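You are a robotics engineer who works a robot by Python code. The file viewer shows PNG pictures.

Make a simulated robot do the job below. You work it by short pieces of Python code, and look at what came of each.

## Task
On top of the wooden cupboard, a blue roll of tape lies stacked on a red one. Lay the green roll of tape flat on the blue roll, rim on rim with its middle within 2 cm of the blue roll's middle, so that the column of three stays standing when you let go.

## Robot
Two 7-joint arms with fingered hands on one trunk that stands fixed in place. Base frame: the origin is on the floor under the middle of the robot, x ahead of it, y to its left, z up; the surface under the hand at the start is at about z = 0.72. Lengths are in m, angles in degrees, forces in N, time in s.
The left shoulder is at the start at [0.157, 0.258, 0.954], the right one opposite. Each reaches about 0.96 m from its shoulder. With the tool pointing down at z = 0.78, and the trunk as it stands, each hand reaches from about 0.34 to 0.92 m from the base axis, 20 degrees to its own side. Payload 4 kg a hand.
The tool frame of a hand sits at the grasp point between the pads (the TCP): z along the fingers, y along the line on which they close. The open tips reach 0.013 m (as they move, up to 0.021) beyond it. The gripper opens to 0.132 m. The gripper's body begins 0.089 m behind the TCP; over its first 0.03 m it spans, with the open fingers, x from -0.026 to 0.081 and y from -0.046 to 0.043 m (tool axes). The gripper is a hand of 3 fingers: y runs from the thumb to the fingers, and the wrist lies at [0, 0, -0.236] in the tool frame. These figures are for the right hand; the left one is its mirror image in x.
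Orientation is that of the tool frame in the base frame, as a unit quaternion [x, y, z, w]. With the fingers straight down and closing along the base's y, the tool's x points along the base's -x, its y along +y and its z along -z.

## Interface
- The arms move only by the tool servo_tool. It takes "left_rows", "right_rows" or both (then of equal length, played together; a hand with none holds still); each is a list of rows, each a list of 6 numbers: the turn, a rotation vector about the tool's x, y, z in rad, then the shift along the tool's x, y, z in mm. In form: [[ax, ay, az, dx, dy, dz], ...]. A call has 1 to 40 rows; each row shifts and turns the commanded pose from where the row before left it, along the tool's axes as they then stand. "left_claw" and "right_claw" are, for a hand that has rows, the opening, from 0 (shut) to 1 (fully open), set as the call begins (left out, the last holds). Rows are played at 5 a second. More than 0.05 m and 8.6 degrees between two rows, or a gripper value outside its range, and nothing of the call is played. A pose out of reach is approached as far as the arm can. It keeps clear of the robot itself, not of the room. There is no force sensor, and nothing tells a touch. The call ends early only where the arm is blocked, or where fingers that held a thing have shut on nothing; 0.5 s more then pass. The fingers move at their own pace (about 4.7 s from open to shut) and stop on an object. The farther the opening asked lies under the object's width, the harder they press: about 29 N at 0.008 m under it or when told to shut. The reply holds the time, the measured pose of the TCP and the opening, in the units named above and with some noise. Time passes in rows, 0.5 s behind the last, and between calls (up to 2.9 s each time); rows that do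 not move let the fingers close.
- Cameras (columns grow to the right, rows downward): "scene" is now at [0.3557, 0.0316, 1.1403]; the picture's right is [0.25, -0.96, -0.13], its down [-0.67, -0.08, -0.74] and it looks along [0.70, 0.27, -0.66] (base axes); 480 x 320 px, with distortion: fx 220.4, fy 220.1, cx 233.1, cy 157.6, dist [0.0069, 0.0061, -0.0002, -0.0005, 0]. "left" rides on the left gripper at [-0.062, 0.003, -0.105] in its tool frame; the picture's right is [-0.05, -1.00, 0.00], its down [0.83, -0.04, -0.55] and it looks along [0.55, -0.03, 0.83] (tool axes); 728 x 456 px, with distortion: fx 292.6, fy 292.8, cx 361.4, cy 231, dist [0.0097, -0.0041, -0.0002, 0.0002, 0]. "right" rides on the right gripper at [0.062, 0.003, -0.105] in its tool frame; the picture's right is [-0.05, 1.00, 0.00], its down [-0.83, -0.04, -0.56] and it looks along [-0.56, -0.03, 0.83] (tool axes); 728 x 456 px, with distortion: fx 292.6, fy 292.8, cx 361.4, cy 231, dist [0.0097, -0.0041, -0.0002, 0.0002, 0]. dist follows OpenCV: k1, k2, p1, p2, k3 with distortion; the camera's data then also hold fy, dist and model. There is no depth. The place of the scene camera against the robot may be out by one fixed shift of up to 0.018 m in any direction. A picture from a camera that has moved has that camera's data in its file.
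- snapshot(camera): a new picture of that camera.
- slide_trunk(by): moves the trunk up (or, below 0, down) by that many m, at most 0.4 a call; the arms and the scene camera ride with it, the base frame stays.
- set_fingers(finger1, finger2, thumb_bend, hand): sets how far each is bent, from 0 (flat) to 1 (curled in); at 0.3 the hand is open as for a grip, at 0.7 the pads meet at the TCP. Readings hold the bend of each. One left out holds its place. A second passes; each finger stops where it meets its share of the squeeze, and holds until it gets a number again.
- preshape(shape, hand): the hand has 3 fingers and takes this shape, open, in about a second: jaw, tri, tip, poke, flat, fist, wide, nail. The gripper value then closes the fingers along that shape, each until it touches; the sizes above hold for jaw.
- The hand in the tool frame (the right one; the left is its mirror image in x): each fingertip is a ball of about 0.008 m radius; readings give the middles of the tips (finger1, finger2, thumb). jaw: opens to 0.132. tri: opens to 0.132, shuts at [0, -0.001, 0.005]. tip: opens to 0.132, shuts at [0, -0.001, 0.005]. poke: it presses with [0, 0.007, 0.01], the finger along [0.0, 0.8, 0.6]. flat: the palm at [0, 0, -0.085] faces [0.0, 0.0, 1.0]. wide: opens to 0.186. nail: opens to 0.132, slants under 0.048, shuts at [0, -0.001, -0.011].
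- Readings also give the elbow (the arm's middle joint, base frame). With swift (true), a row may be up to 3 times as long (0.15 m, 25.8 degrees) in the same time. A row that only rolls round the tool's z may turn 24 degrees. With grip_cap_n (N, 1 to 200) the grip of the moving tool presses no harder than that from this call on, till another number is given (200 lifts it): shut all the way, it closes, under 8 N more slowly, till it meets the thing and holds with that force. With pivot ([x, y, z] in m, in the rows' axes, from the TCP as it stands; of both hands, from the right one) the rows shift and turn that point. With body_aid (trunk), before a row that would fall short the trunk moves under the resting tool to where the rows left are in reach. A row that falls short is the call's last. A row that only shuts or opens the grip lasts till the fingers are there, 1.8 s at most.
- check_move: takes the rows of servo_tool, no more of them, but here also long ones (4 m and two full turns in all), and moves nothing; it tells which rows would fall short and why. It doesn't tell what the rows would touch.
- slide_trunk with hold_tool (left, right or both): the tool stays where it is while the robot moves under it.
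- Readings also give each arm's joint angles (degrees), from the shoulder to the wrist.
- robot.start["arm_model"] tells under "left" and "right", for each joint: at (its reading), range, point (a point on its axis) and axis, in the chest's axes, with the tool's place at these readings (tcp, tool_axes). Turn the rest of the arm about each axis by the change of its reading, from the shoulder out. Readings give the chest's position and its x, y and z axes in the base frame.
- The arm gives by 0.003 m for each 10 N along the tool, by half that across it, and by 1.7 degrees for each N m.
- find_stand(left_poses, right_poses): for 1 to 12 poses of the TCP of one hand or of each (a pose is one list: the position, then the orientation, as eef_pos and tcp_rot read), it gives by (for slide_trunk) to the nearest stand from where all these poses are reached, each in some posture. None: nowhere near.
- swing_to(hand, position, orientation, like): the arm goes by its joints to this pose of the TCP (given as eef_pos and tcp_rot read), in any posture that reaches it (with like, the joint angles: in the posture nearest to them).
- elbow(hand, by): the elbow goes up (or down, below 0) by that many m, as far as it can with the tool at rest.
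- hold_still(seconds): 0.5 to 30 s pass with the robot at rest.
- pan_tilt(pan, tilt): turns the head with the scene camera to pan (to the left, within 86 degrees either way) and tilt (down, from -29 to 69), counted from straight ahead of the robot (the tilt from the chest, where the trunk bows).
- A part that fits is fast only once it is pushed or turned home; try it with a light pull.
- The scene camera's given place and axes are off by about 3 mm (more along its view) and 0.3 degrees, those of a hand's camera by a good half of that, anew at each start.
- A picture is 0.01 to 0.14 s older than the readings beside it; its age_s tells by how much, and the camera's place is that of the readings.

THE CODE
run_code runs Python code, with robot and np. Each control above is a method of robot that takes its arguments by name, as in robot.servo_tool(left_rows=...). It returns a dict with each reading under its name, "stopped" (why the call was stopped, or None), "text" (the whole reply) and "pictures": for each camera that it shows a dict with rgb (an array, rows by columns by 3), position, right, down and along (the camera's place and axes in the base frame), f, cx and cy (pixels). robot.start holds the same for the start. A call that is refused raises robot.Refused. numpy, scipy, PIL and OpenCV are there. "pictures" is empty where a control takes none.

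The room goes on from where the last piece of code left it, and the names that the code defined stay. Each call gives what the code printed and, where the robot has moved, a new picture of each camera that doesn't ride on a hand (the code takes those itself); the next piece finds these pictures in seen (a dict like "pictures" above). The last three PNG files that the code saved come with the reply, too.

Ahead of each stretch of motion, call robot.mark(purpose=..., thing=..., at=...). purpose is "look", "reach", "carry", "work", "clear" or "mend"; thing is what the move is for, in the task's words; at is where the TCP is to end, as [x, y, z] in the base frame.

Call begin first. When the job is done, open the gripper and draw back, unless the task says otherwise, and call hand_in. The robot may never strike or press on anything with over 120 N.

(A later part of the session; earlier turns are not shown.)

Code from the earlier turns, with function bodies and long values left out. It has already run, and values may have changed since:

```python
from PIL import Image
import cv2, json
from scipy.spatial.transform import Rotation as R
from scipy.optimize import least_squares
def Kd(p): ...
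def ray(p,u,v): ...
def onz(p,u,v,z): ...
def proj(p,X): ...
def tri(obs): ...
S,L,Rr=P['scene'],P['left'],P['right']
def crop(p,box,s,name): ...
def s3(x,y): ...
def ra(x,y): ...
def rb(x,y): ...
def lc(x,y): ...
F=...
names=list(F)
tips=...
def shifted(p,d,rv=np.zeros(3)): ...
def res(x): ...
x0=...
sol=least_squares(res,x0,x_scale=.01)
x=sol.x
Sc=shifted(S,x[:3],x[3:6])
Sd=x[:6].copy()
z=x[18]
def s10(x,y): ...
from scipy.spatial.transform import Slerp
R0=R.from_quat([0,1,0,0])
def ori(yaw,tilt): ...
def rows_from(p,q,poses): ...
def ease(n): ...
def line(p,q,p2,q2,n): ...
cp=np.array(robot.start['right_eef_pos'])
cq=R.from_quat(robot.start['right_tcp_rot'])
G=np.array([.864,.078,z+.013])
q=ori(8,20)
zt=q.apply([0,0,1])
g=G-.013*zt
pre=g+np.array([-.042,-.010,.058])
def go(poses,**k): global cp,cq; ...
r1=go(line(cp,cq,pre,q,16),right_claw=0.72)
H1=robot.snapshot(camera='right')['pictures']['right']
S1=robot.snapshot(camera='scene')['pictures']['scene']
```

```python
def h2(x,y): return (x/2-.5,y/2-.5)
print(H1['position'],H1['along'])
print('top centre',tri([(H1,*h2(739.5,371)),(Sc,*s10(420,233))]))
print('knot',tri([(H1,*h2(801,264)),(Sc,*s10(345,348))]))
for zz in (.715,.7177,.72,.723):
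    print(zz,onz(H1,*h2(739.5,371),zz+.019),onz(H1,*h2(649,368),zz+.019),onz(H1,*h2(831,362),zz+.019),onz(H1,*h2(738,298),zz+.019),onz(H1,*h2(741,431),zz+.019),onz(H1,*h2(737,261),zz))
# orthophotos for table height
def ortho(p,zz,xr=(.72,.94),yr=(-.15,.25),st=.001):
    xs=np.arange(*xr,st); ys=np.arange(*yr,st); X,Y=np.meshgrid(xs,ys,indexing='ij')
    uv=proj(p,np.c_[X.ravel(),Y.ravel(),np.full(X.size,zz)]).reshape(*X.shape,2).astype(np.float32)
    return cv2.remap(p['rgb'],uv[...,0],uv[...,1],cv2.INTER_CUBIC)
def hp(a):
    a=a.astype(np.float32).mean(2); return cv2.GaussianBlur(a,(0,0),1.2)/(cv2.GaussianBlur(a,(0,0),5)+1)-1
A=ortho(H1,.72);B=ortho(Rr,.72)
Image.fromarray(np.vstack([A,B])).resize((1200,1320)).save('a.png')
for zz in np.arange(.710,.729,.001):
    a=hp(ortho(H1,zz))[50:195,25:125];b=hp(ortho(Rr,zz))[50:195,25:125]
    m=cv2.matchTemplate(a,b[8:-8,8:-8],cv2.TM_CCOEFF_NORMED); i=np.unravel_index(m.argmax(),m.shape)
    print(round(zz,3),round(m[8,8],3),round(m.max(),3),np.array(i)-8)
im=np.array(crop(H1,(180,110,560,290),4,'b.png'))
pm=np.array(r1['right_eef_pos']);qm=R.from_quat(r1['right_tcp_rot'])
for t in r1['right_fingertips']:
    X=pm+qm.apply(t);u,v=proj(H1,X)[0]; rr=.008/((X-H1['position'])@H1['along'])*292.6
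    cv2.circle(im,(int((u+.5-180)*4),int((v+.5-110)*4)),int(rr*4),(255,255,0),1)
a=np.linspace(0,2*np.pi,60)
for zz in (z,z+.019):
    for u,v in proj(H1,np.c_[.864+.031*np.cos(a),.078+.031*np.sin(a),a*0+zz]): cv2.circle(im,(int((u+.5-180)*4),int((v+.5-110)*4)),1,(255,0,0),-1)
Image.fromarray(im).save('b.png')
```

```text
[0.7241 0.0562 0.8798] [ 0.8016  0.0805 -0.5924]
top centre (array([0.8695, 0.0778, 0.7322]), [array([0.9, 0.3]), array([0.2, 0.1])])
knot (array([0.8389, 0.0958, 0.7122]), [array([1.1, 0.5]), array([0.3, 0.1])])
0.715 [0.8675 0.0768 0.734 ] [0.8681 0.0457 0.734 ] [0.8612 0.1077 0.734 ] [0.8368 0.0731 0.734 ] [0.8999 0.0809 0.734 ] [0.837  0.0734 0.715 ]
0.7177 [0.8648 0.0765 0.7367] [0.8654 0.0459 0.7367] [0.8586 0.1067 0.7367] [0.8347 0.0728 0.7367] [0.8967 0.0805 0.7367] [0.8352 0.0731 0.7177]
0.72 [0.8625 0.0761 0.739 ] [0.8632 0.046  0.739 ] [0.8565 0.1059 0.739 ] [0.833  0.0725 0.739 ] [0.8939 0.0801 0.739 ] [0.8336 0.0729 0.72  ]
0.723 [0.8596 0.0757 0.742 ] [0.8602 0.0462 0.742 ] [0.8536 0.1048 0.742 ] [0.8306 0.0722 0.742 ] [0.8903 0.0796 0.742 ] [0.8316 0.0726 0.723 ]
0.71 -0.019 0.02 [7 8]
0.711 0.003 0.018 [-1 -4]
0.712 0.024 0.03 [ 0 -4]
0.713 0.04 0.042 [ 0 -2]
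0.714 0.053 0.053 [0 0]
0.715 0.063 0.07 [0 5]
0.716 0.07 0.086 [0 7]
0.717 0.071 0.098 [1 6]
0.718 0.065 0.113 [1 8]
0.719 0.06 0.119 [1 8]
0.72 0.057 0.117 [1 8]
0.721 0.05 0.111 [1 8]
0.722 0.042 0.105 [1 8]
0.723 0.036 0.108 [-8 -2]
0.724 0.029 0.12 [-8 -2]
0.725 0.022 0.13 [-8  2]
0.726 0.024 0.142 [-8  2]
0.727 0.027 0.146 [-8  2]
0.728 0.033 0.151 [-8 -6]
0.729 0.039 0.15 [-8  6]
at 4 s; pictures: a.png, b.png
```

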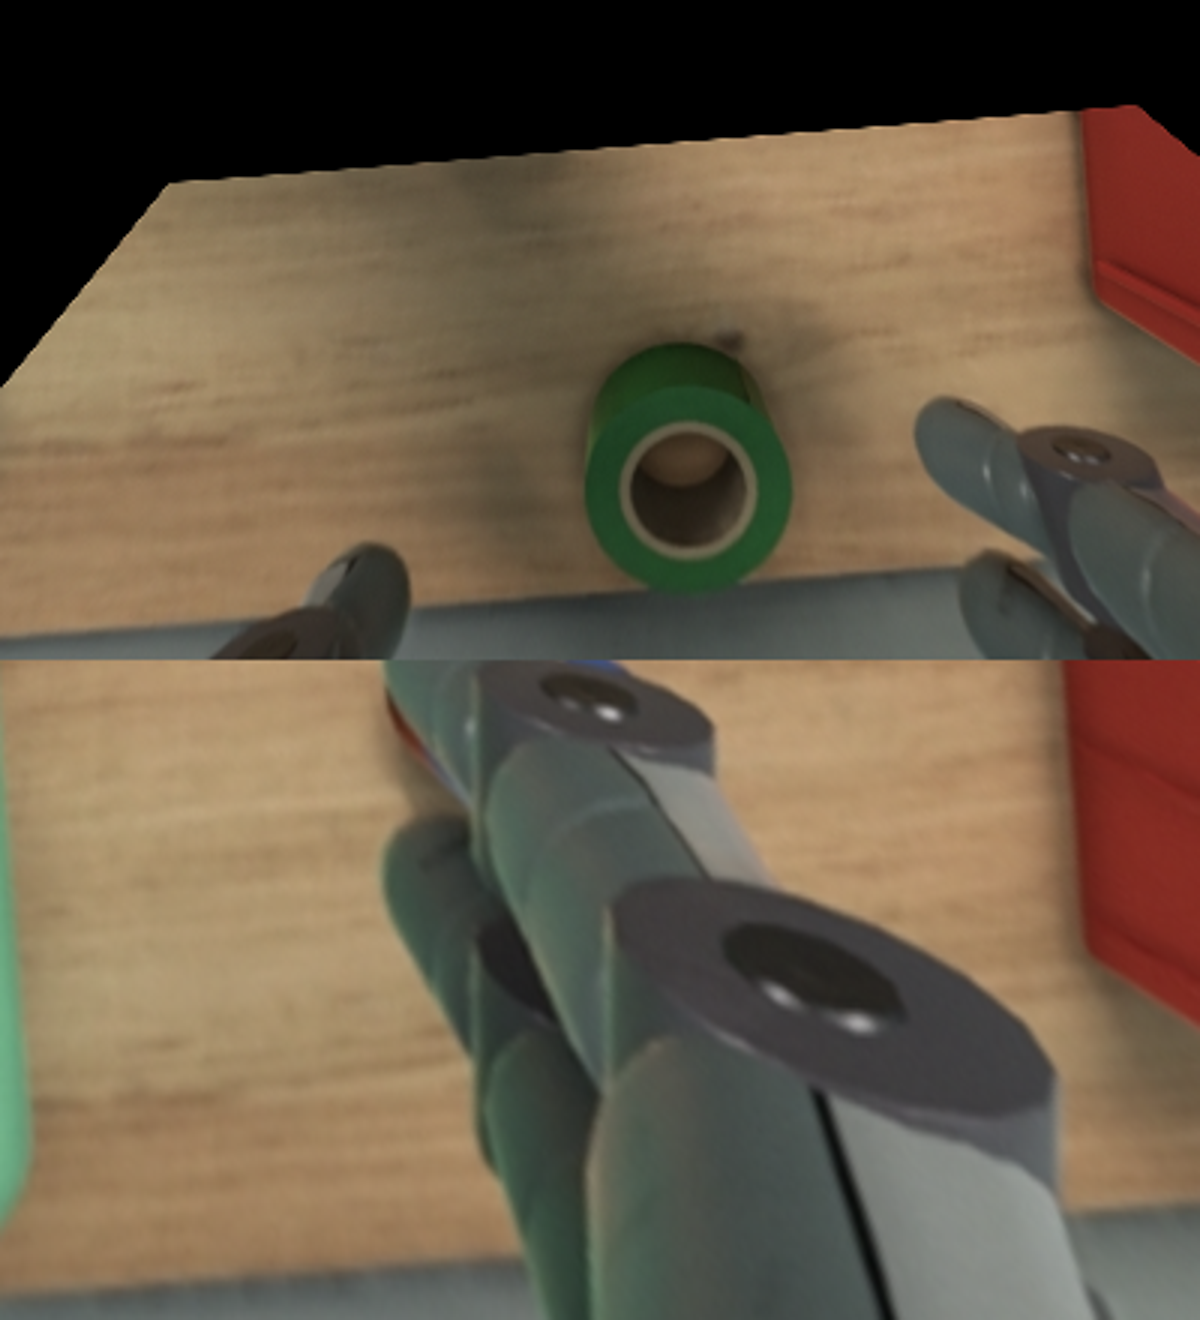

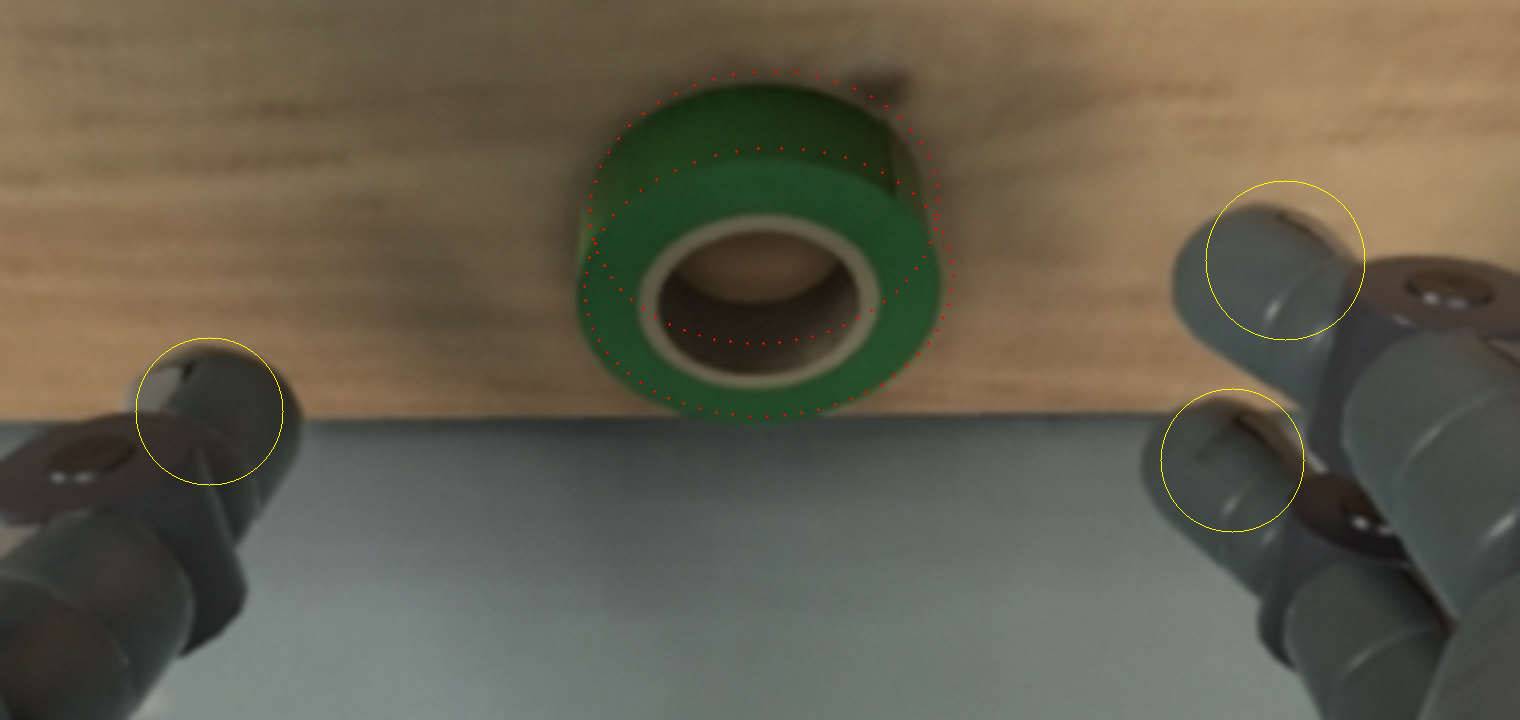

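```python
def hp2(a):
    a=a.astype(np.float32).mean(2); return cv2.GaussianBlur(a,(0,0),1.5)/(cv2.GaussianBlur(a,(0,0),4)+1)-1
for zz in np.arange(.710,.729,.001):
    a=hp2(ortho(H1,zz))[90:175,35:115];b=hp2(ortho(Rr,zz))[90:175,35:115]
    m=cv2.matchTemplate(a,b[8:-8,8:-8],cv2.TM_CCOEFF_NORMED); i=np.unravel_index(m.argmax(),m.shape)
    k=dict(xr=(.54,.68),yr=(-.06,.10))
    a=hp2(ortho(L,zz,**k));b=hp2(ortho(Rr,zz,**k))
    m2=cv2.matchTemplate(a,b[8:-8,8:-8],cv2.TM_CCOEFF_NORMED); i2=np.unravel_index(m2.argmax(),m2.shape)
    print(round(zz,3),round(m[8,8],3),round(m.max(),3),np.array(i)-8,'| LR',round(m2[8,8],3),round(m2.max(),3),np.array(i2)-8)
```

```text
0.71 0.542 0.94 [ 1 -8] | LR -0.168 0.403 [-6  3]
0.711 0.577 0.947 [ 1 -7] | LR -0.169 0.411 [-6  4]
0.712 0.623 0.951 [ 1 -6] | LR -0.168 0.414 [-6  5]
0.713 0.686 0.954 [ 1 -5] | LR -0.165 0.413 [-6  7]
0.714 0.76 0.957 [ 1 -3] | LR -0.159 0.408 [-6  8]
0.715 0.829 0.961 [ 1 -2] | LR -0.145 0.407 [-5  8]
0.716 0.874 0.963 [ 1 -1] | LR -0.127 0.401 [-5  8]
0.717 0.879 0.964 [1 0] | LR -0.103 0.393 [-5  8]
0.718 0.838 0.963 [1 1] | LR -0.081 0.388 [-5  7]
0.719 0.758 0.96 [1 2] | LR -0.063 0.387 [-4  8]
0.72 0.662 0.961 [1 4] | LR -0.049 0.375 [-4  8]
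0.721 0.57 0.96 [1 5] | LR -0.036 0.346 [-4  8]
0.722 0.488 0.957 [1 6] | LR -0.022 0.305 [-4  8]
0.723 0.429 0.952 [1 7] | LR -0.008 0.254 [-4  8]
0.724 0.382 0.945 [1 8] | LR 0.004 0.2 [-3  8]
0.725 0.348 0.902 [1 8] | LR 0.012 0.146 [-3  8]
0.726 0.332 0.827 [1 8] | LR 0.016 0.094 [-3  8]
0.727 0.324 0.746 [1 8] | LR 0.015 0.057 [-2  8]
0.728 0.309 0.671 [1 8] | LR 0.01 0.034 [-2  8]
0.729 0.288 0.609 [1 8] | LR 0.002 0.023 [-2  2]
at 4 s; pictures: none, as the robot has not moved
```

```python
AM=robot.start['arm_model']['right']
def fk(j,rd):
    Rm=np.eye(3);t=np.zeros(3);pts=[];ax=[]
    for i in range(7):
        p=np.array(AM['point'][i]);a=np.array(AM['axis'][i]);a=a/np.linalg.norm(a)
        pts.append(Rm@p+t);ax.append(Rm@a)
        Ri=R.from_rotvec(a*np.radians(j[i]-AM['at'][i])).as_matrix()
        t=t+Rm@(p-Ri@p);Rm=Rm@Ri
    C=np.array(rd['chest axes']).T;c=np.array(rd['chest position'])
    return np.array(pts)@C.T+c,np.array(ax)@C.T,C@(Rm@AM['tcp']+t)+c,C@Rm@np.array(AM['tool_axes']).T
pts,ax,tcp,TA=fk(r1['right_joint angles'],r1)
print(pts,ax,tcp,TA,qm.as_matrix(),sep='\n')
S1c=shifted(S1,Sd[:3],Sd[3:])
box=(225,0,375,140);sc=8
im=np.array(crop(S1,box,sc,'a.png'))
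def circ(c,n,r,N=60):
    n=n/np.linalg.norm(n);u=np.cross(n,[.1,.2,1]);u/=np.linalg.norm(u);v=np.cross(n,u);a=np.linspace(0,2*np.pi,N)
    return c+r*(np.outer(np.cos(a),u)+np.outer(np.sin(a),v))
def draw(im,p,X,box,sc,col):
    for u,v in proj(p,X): cv2.circle(im,(int((u+.5-box[0])*sc),int((v+.5-box[1])*sc)),2,col,-1)
a6=ax[5]*np.sign(ax[5][0])
for s,col in [(-.06,(255,0,0)),(0,(255,255,0)),(.04,(0,255,0)),(.07,(0,0,255))]: draw(im,S1c,circ(pts[5]+s*a6,a6,.033),box,sc,col)
Image.fromarray(im).save('a.png')
crop(S,(270,0,390,70),10,'b.png'); crop(Rr,(620,400,728,456),12,'c.png')
```

```text
[[ 0.1574 -0.1842  0.954 ]
 [ 0.1574 -0.2577  0.9542]
 [ 0.2576 -0.2645  0.971 ]
 [ 0.494  -0.2488  1.0083]
 [ 0.5709 -0.1525  1.0128]
 [ 0.7309  0.0535  1.0296]
 [ 0.7497  0.0561  0.9781]]
[[-0.     -1.      0.0013]
 [ 0.1666 -0.0012 -0.986 ]
 [ 0.9838 -0.0661  0.1662]
 [-0.1607  0.083   0.9835]
 [ 0.4073  0.9132 -0.0105]
 [ 0.8727 -0.3859  0.299 ]
 [ 0.3424  0.0473 -0.9383]]
[0.8118 0.0647 0.8079]
[[-0.9297 -0.1351  0.3424]
 [-0.1265  0.9908  0.0473]
 [-0.3456  0.0007 -0.9383]]
[[-0.9321 -0.1338  0.3364]
 [-0.1256  0.991   0.0463]
 [-0.3396  0.0009 -0.9406]]
at 4 s; pictures: a.png, b.png, c.png
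```

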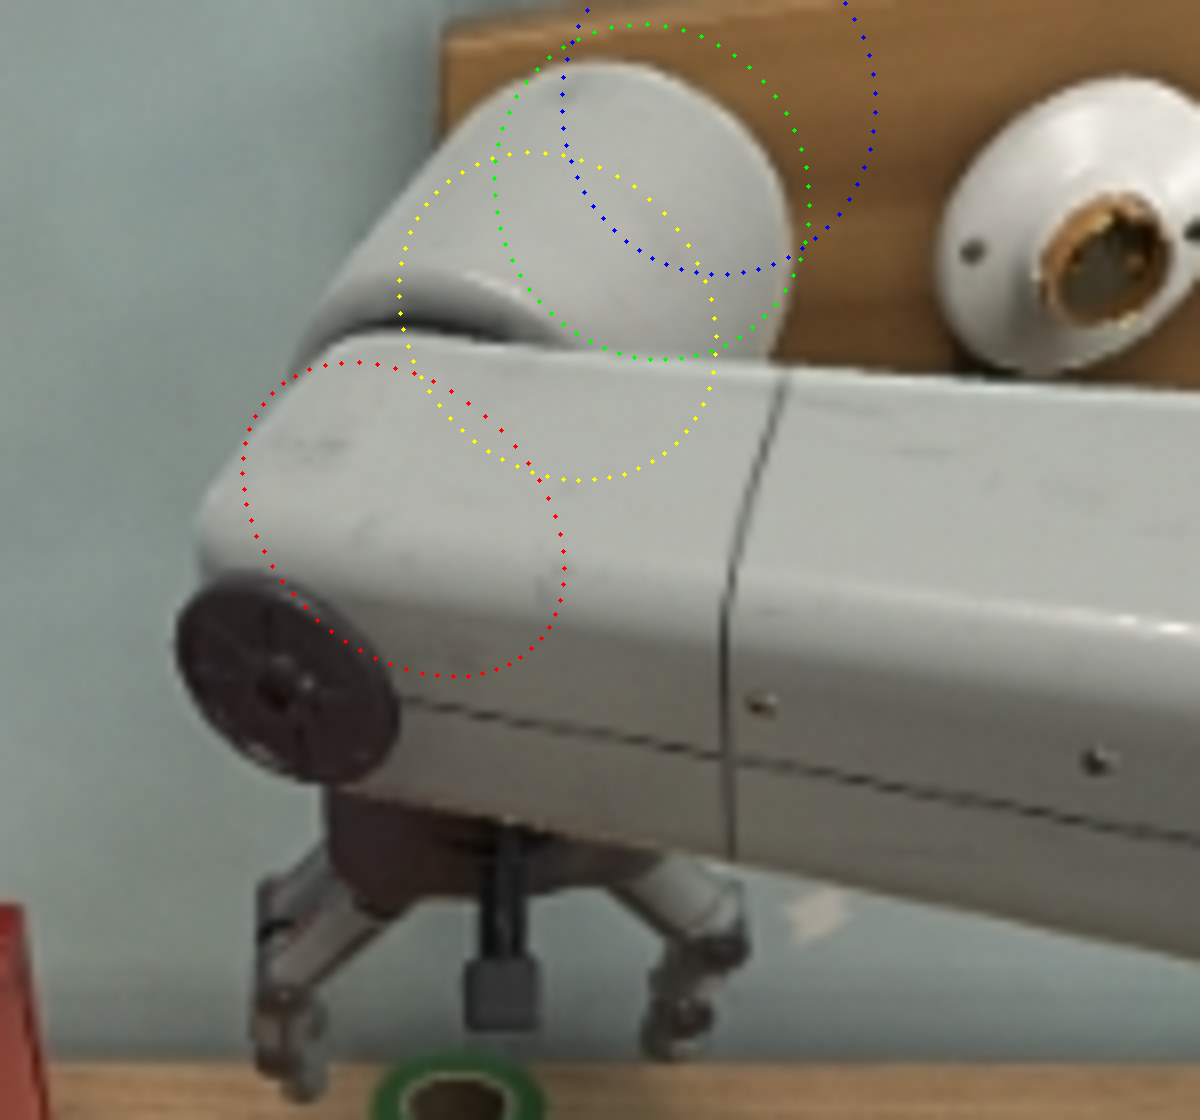

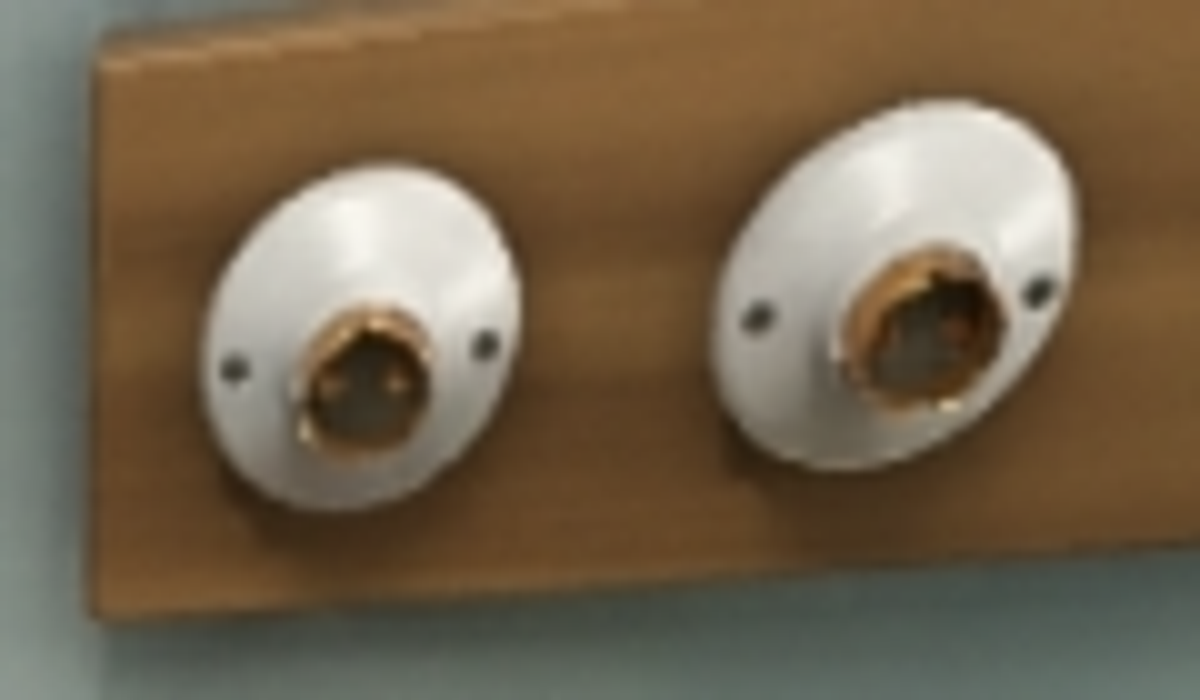

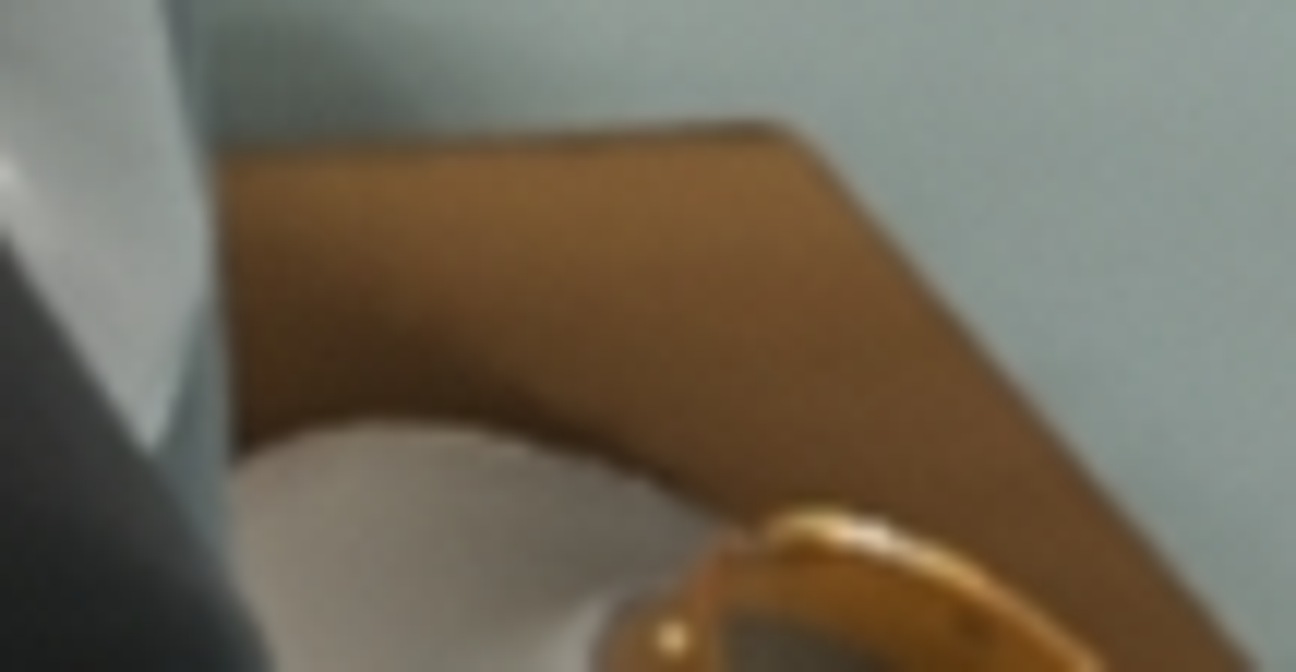

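```python
nw=np.array([np.cos(np.radians(4.3)),np.sin(np.radians(4.3)),0])
def onpl(p,uv,P0,n):
    r=ray(p,*uv);return p['position']+r*((P0-p['position'])@n)/(r@n)
base=onpl(Sc,(270+36-.5,34-.5),np.array([.8823,.0894,.9448]),nw);print(base)
for d in (.03,.04,.05,.06): print(d,proj(Sc,base-d*nw),(306.1,38.8),proj(Rr,base-d*nw-[0,0,.013]),(620+830/12-.5,400+510/12-.5))
print(tri([(Sc,305.5,45.8),(Rr,620+850/12-.5,400+512/12-.5)]))
lamp=np.vstack([circ(base-.05*nw,nw,.014),circ(base-.025*nw,nw,.02),circ(base-.012*nw,nw,.036)])
zT=.7172; G=np.array([.865,.077,zT+.013])
for yaw,tilt in [(8,20),(3,20),(0,20),(0,18),(-4,18)]:
    q=ori(yaw,tilt); zt=q.apply([0,0,1]); g=G-.0046*zt; w=g-.236*zt
    print(yaw,tilt,w,np.linalg.norm(lamp-w,axis=1).min(),np.linalg.norm(lamp-w-[-.01,0,.02],axis=1).min(),robot.check_move(right_rows=rows_from(cp,cq,line(cp,cq,g,q,8)))['text'])
```

```text
[0.8864 0.0352 0.9992]
0.03 [[306.3131  37.6132]] (306.1, 38.8) [[682.1059 449.0712]] (688.6666666666666, 442.0)
0.04 [[306.6041  39.0733]] (306.1, 38.8) [[687.7949 444.0259]] (688.6666666666666, 442.0)
0.05 [[306.9048  40.5813]] (306.1, 38.8) [[693.7429 438.7462]] (688.6666666666666, 442.0)
0.06 [[307.2157  42.1397]] (306.1, 38.8) [[699.9674 433.2153]] (688.6666666666666, 442.0)
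(array([0.844 , 0.0331, 0.9867]), [array([-0. ,  0.5]), array([0.9, 1.3])])
8 20 [0.7835 0.0655 0.9563] 0.06636401765867074 0.06777543602758515 every row is in reach
right fingertips at the last pose, as now bent (base frame): [[0.845, 0.129, 0.727], [0.868, 0.132, 0.735], [0.872, 0.02, 0.732]]
3 20 [0.7828 0.0727 0.9563] 0.06982585340866972 0.07100807432761351 every row is in reach
right fingertips at the last pose, as now bent (base frame): [[0.85, 0.13, 0.727], [0.873, 0.131, 0.736], [0.867, 0.02, 0.733]]
0 20 [0.7827 0.077  0.9563] 0.07193124471956273 0.0729543300566054 every row is in reach
right fingertips at the last pose, as now bent (base frame): [[0.853, 0.131, 0.727], [0.875, 0.131, 0.736], [0.864, 0.02, 0.732]]
0 18 [0.7907 0.077  0.959 ] 0.06493288577615824 0.06557751911537214 every row is in reach
right fingertips at the last pose, as now bent (base frame): [[0.852, 0.131, 0.728], [0.875, 0.131, 0.735], [0.864, 0.02, 0.733]]
-4 18 [0.7908 0.0822 0.959 ] 0.06772000914883293 0.0681477367014233 every row is in reach
right fingertips at the last pose, as now bent (base frame): [[0.856, 0.132, 0.728], [0.879, 0.13, 0.735], [0.86, 0.02, 0.733]]
at 4 s; pictures: scene
```

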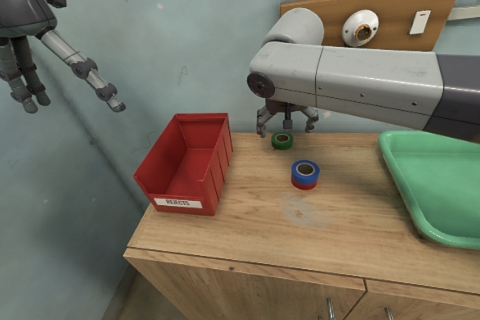

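```python
q=ori(0,18); zt=q.apply([0,0,1]); g=G-.0046*zt+np.array([.0008,.0005,-.0008])
robot.mark(purpose='reach',thing='green roll of tape',at=[float(v) for v in g])
r2=go(line(cp,cq,g,q,7))
H2=robot.snapshot(camera='right')['pictures']['right']; S2=robot.snapshot(camera='scene')['pictures']['scene']
def tipsview(H,r,name,box=(200,90,540,290),sc=4,rings=()):
    im=np.array(crop(H,box,sc,name))
    pm=np.array(r['right_eef_pos']);qm=R.from_quat(r['right_tcp_rot'])
    for t in r['right_fingertips']:
        X=pm+qm.apply(t);print('tip',X);draw(im,H,X,box,sc,(255,255,0))
    for c,rad in rings: draw(im,H,circ(np.array(c),np.array([0,0,1.]),rad),box,sc,(255,0,0))
    Image.fromarray(im).save(name)
tipsview(H2,r2,'a.png',rings=[([.866,.0766,zT],.031),([.866,.0766,zT+.019],.031)])
crop(S2,(200,0,400,200),5,'b.png')
```

```text
time: 6.3
left_eef_pos: [0.5683, 0.3524, 1.0098]
left_tcp_rot: [0.0, 1.0, -0.001, 0.0]
left_grip_width: 0.1318
left_shape: jaw
left_bend: [0.3, 0.3, 0.3]
left_fingertips: [[-0.012, 0.0742, 0.0044], [0.0123, 0.0739, 0.0048], [0.0002, -0.0741, 0.0041]]
left_joint angles: [161.3, 62.4, -104.3, 89.5, -69.1, 115.5, -60.7]
left_elbow: [0.2919, 0.5433, 1.079]
right_eef_pos: [0.8634, 0.0787, 0.7516]
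right_tcp_rot: [0.0, 0.987, 0.028, 0.159]
right_grip_width: 0.0963
right_shape: jaw
right_bend: [0.39, 0.41, 0.4]
right_fingertips: [[0.0123, 0.0593, 0.0032], [-0.0116, 0.0544, 0.0046], [0.0007, -0.0564, 0.0043]]
right_joint angles: [119.7, -8.2, -94.5, 45.3, 82.6, -75.2, -34.8]
right_elbow: [0.4909, -0.177, 0.9701]
right joints allow a turn about the tool's z of: [210.0, -130.0]
trunk travel left (down, up): [-0.033, 0.429]
chest position: [0.1226, -0.0002, 0.9716]
chest axes: [[0.8926, -0.0007, -0.4508], [0.0003, 1.0, -0.0009], [0.4508, 0.0007, 0.8926]]
head pan, tilt: [16.2, 15.9]
cmd [0.8644 0.0775 0.7338] err [-0.001   0.0012  0.0178] [ 3.1691 -0.3027  0.5019]
tip [0.8522 0.1382 0.748 ]
tip [0.8754 0.1332 0.7539]
tip [0.8646 0.0226 0.7442]
at 6 s; pictures: scene, a.png, b.png
```

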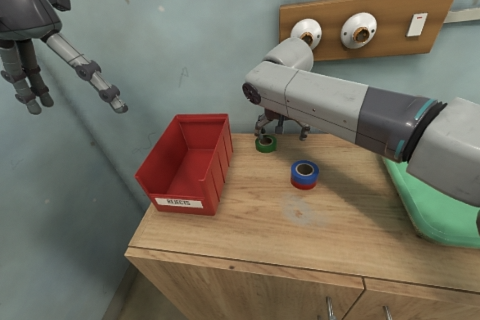

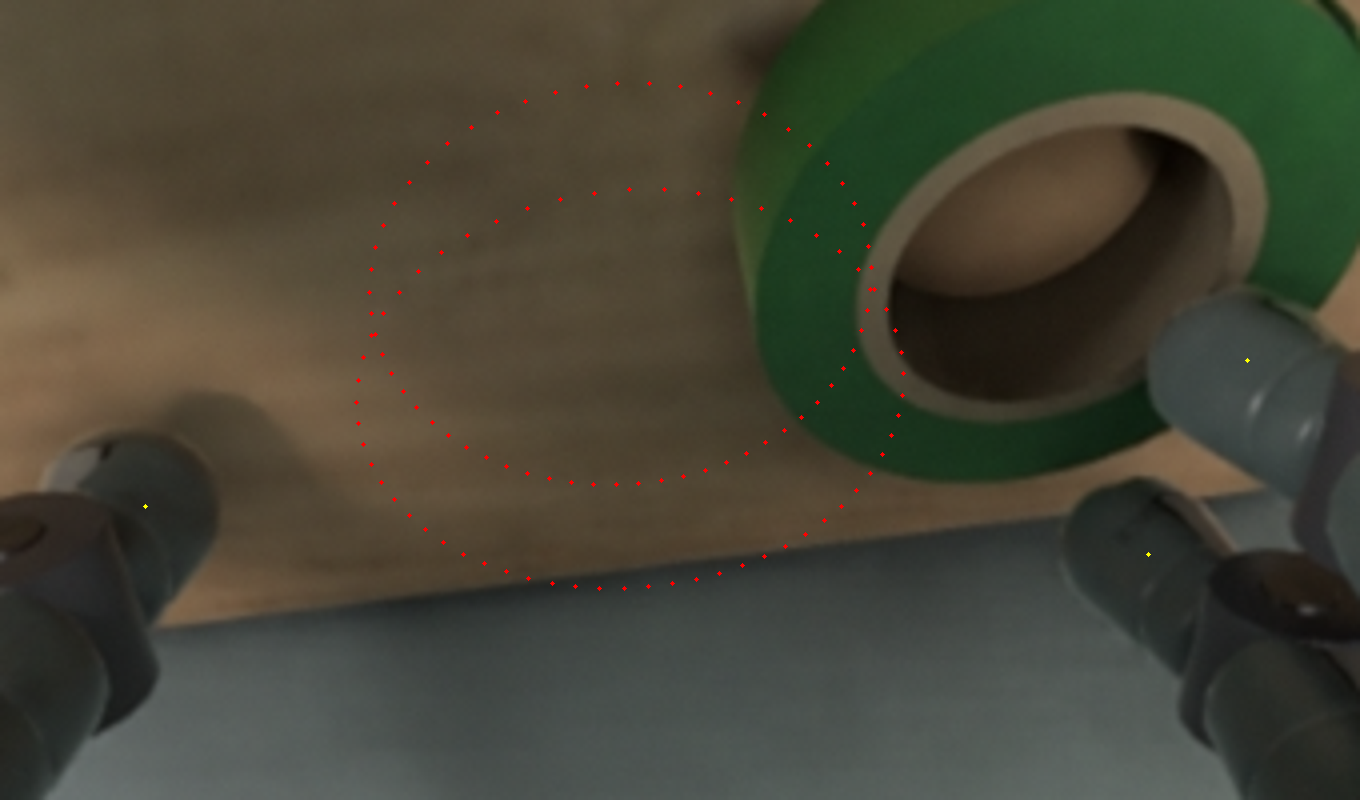

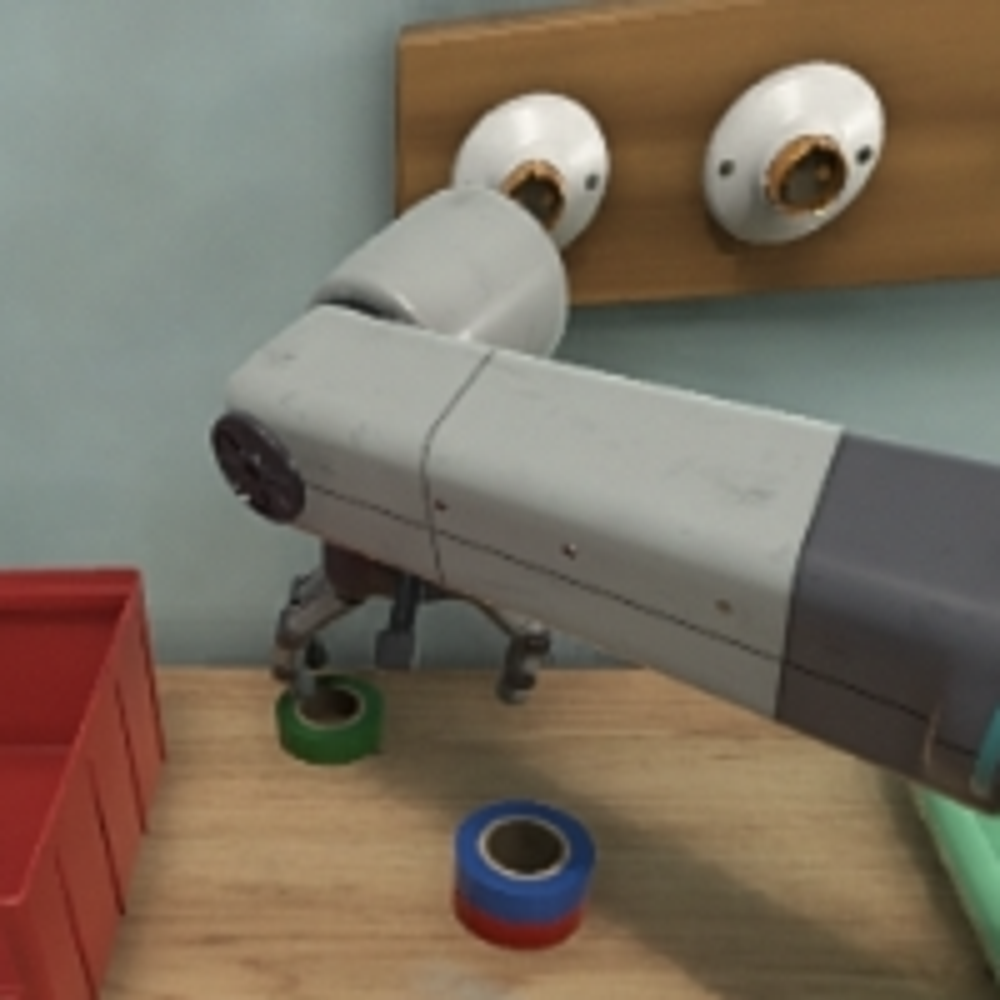

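```python
def h4(x,y): return (200+x/4-.5,90+y/4-.5)
def fitc(p,uvs,zz):
    X=np.array([onz(p,*uv,zz)[:2] for uv in uvs])
    s=least_squares(lambda c:np.linalg.norm(X-c[:2],axis=1)-c[2],np.r_[X.mean(0),.02]);return s.x,np.abs(s.fun).max()
print(fitc(H2,[h4(*a) for a in [(857,310),(900,207),(1000,127),(1130,92),(1230,127),(1268,205),(1000,422),(900,390),(1100,403)]],zT+.019))
print(fitc(H2,[h4(*a) for a in [(755,320),(800,420),(880,468),(980,483),(1100,462),(1335,295),(830,130),(940,35)]],zT+.019))
print('knot now',onz(H2,*h4(765,48),zT),'before',onz(H1,*h2(801,264),zT))
S2c=shifted(S2,Sd[:3],Sd[3:]); print('scene',onz(S2c,200+329/5-.5,707/5-.5,zT+.019),'blue',onz(S2c,200+525/5-.5,846/5-.5,zT+.038))
print('bin corner bottom',onz(H1,*h2(1198,250),zT))
crop(H2,(0,0,728,456),2,'a.png')
print('knuckle',tri([(H1,*h2(1302,500)),(S1c,225+257/8-.5,985/8-.5)]), r1['right_eef_pos'])
print('bin top',tri([(H1,*h2(1456,600)),(Sc,*s3(688,380))]))
print(r2['stopped'])
```

```text
(array([0.8498, 0.1219, 0.0207]), np.float64(0.0003860677300557454))
(array([0.8493, 0.1221, 0.0319]), np.float64(0.00020375574928065826))
knot now [0.8324 0.0931 0.7172] before [0.8352 0.0938 0.7172]
scene [0.8485 0.123  0.7362] blue [0.7282 0.0125 0.7552]
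bin corner bottom [0.8213 0.2193 0.7172]
knuckle (array([0.7768, 0.1298, 0.844 ]), [array([0. , 2.5]), array([-0. ,  0.3])]) [0.8164, 0.0665, 0.8022]
bin top (array([0.8079, 0.2057, 0.8267]), [array([  8.1, -36.5]), array([ 1.1, -5.4])])
None
at 6 s; pictures: a.png
```

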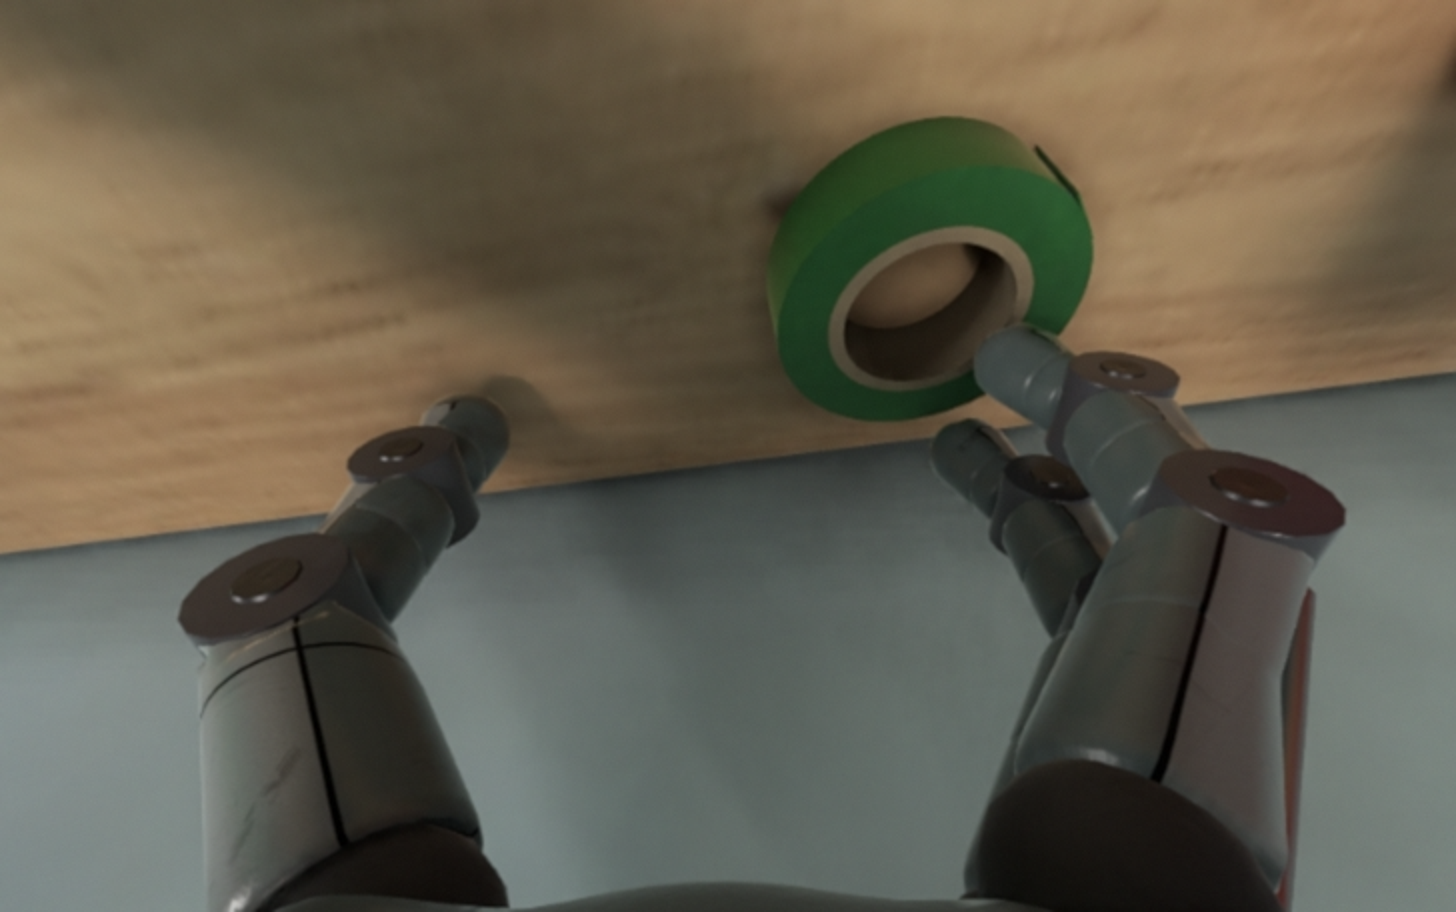

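```python
def bez(ctrl,q1,q2,n):
    from math import comb
    m=len(ctrl)-1; sl=Slerp([0,1],R.concatenate([q1,q2]))
    return [(sum(comb(m,i)*s**i*(1-s)**(m-i)*np.array(c) for i,c in enumerate(ctrl)),sl(min(s,1))) for s in ease(n)]
G=np.array([.849,.122,zT+.0135])
q=ori(0,17); zt=q.apply([0,0,1]); g=G-.0046*zt; pre=g+[-.004,0,.032]
path=bez([cp,cp+[0,0,.035],cp+[-.002,0,.04],pre+[0,-.01,.006],pre],cq,q,8)
for p_,_ in path: print(p_)
ck=robot.check_move(right_rows=rows_from(cp,cq,path+line(pre,q,g,q,4)))['text'];print(ck)
if ck.startswith('every'):
    robot.mark(purpose='mend',thing='green roll of tape',at=[float(v) for v in pre])
    r3=go(path)
    H3=robot.snapshot(camera='right')['pictures']['right']; S3=robot.snapshot(camera='scene')['pictures']['scene']
    tipsview(H3,r3,'a.png',rings=[([.849,.122,zT],.031),([.849,.122,zT+.019],.031)])
    crop(S3,(200,0,400,200),5,'b.png')
```

```text
[0.8644 0.0775 0.7395]
[0.8639 0.078  0.7516]
[0.8618 0.0809 0.7629]
[0.8572 0.0889 0.7694]
[0.8509 0.1012 0.7712]
[0.8459 0.113  0.77  ]
[0.8439 0.12   0.7681]
[0.8437 0.122  0.7671]
right hand would fall short: row 10, 11 (row 10: the arm would meet the robot's body; short by 0.008 m and 0.0 degrees; no clear posture reaches the last pose from here; it does with the tool turned by [10.0, -11.0, 3.0] degrees about the base axes; with body_aid the robot looks for a place from which the rows are in reach)
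right fingertips at the last pose, as now bent (base frame): [[0.836, 0.181, 0.73], [0.859, 0.176, 0.736], [0.847, 0.065, 0.733]]
at 6 s; pictures: scene
```

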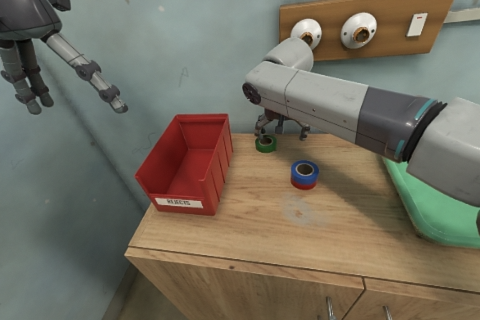

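```python
lamp=np.vstack([circ(base-.043*nw,nw,.014),circ(base-.025*nw,nw,.02),circ(base-.012*nw,nw,.036)])
w=np.array(r2['right_eef_pos'])+R.from_quat(r2['right_tcp_rot']).apply([0,0,-.236]);print('now',w,np.linalg.norm(lamp-w,axis=1).min())
for yaw,tilt in [(10,18),(15,18),(20,18),(25,18),(30,18),(15,20),(20,20),(25,20),(30,16),(40,16)]:
    q=ori(yaw,tilt); zt=q.apply([0,0,1]); g=G-.0046*zt; pre=g+[-.004,-.002,.032]; w=g-.236*zt
    path=bez([cp,cp+[0,0,.035],cp+[-.002,0,.04],pre+[0,-.01,.006],pre],cq,q,8)
    print(yaw,tilt,w,np.linalg.norm(lamp-w,axis=1).min().round(3),min(np.linalg.norm(lamp-(p_+q_.apply([0,0,-.236])),axis=1).min() for p_,q_ in path).round(3),robot.check_move(right_rows=rows_from(cp,cq,path+line(pre,q,g,q,4)))['text'])
```

```text
now [0.7893 0.0657 0.9753] 0.05987567987405854
10 18 [0.7758 0.1091 0.9595] 0.099 0.062 every row is in reach
right fingertips at the last pose, as now bent (base frame): [[0.826, 0.178, 0.73], [0.85, 0.177, 0.736], [0.857, 0.066, 0.733]]
15 18 [0.7772 0.1028 0.9595] 0.094 0.061 every row is in reach
right fingertips at the last pose, as now bent (base frame): [[0.821, 0.175, 0.73], [0.844, 0.177, 0.736], [0.862, 0.067, 0.733]]
20 18 [0.7791 0.0966 0.9595] 0.089 0.06 every row is in reach
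right fingertips at the last pose, as now bent (base frame): [[0.816, 0.173, 0.73], [0.84, 0.177, 0.736], [0.867, 0.068, 0.733]]
25 18 [0.7816 0.0906 0.9595] 0.083 0.059 every row is in reach
right fingertips at the last pose, as now bent (base frame): [[0.811, 0.17, 0.73], [0.835, 0.175, 0.736], [0.871, 0.07, 0.733]]
30 18 [0.7846 0.0848 0.9595] 0.078 0.058 every row is in reach
right fingertips at the last pose, as now bent (base frame): [[0.807, 0.167, 0.73], [0.83, 0.174, 0.736], [0.875, 0.072, 0.733]]
15 20 [0.7695 0.1007 0.9568] 0.099 0.063 every row is in reach
right fingertips at the last pose, as now bent (base frame): [[0.821, 0.176, 0.73], [0.844, 0.177, 0.736], [0.862, 0.067, 0.733]]
20 20 [0.7717 0.0939 0.9568] 0.094 0.062 every row is in reach
right fingertips at the last pose, as now bent (base frame): [[0.816, 0.173, 0.73], [0.839, 0.177, 0.736], [0.867, 0.068, 0.733]]
25 20 [0.7744 0.0872 0.9568] 0.088 0.061 every row is in reach
right fingertips at the last pose, as now bent (base frame): [[0.811, 0.17, 0.73], [0.835, 0.175, 0.736], [0.871, 0.07, 0.733]]
30 16 [0.7916 0.0888 0.962 ] 0.074 0.056 every row is in reach
right fingertips at the last pose, as now bent (base frame): [[0.807, 0.167, 0.731], [0.83, 0.174, 0.735], [0.876, 0.072, 0.733]]
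40 16 [0.7982 0.0794 0.962 ] 0.064 0.054 every row is in reach
right fingertips at the last pose, as now bent (base frame): [[0.8, 0.159, 0.731], [0.821, 0.17, 0.735], [0.884, 0.078, 0.733]]
at 6 s; pictures: scene
```

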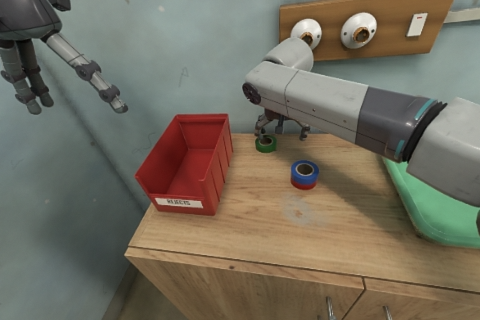

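```python
q=ori(17,18); zt=q.apply([0,0,1]); g=G-.0046*zt; pre=g+[-.004,-.002,.032]
path=bez([cp,cp+[-.002,0,.035],cp+[-.008,.003,.04],pre+[0,-.01,.006],pre],cq,q,8)
print([np.linalg.norm(lamp-(p_+q_.apply([0,0,-.236])),axis=1).min().round(3) for p_,q_ in path])
robot.mark(purpose='mend',thing='green roll of tape',at=[float(v) for v in pre])
r3=go(path)
H3=robot.snapshot(camera='right')['pictures']['right']; S3=robot.snapshot(camera='scene')['pictures']['scene']
tipsview(H3,r3,'a.png',box=(200,50,540,290),rings=[([.849,.122,zT],.031),([.849,.122,zT+.019],.031)])
crop(S3,(200,0,400,200),5,'b.png')
```

```text
[np.float64(0.067), np.float64(0.063), np.float64(0.064), np.float64(0.069), np.float64(0.076), np.float64(0.083), np.float64(0.086), np.float64(0.087)]
time: 8.8
left_eef_pos: [0.5684, 0.354, 1.0093]
left_tcp_rot: [0.0, 1.0, -0.002, 0.0]
left_grip_width: 0.1318
left_shape: jaw
left_bend: [0.3, 0.3, 0.3]
left_fingertips: [[-0.012, 0.0742, 0.0044], [0.0123, 0.0739, 0.0048], [0.0002, -0.0741, 0.0041]]
left_joint angles: [161.7, 62.5, -104.0, 89.8, -69.0, 115.8, -60.4]
left_elbow: [0.2918, 0.5434, 1.0811]
right_eef_pos: [0.8416, 0.1191, 0.769]
right_tcp_rot: [-0.146, 0.977, 0.022, 0.156]
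right_grip_width: 0.0933
right_shape: jaw
right_bend: [0.41, 0.41, 0.43]
right_fingertips: [[0.0126, 0.0554, 0.0055], [-0.0116, 0.0544, 0.0046], [-0.0001, -0.0572, 0.0042]]
right_joint angles: [121.8, -10.2, -93.8, 47.5, 84.5, -76.2, -48.0]
right_elbow: [0.4851, -0.1678, 0.983]
right joints allow a turn about the tool's z of: [220.0, -120.0]
trunk travel left (down, up): [-0.033, 0.429]
chest position: [0.1274, 0.001, 0.971]
chest axes: [[0.8906, -0.001, -0.4547], [0.0, 1.0, -0.0022], [0.4547, 0.0019, 0.8906]]
head pan, tilt: [16.2, 15.9]
cmd [0.8436 0.1196 0.7671] err [-0.002  -0.0005  0.0019] [-0.1047 -0.1596 -0.0248]
tip [0.8156 0.1691 0.7597]
tip [0.8376 0.1748 0.7681]
tip [0.8596 0.0648 0.7652]
at 9 s; pictures: scene, a.png, b.png
```

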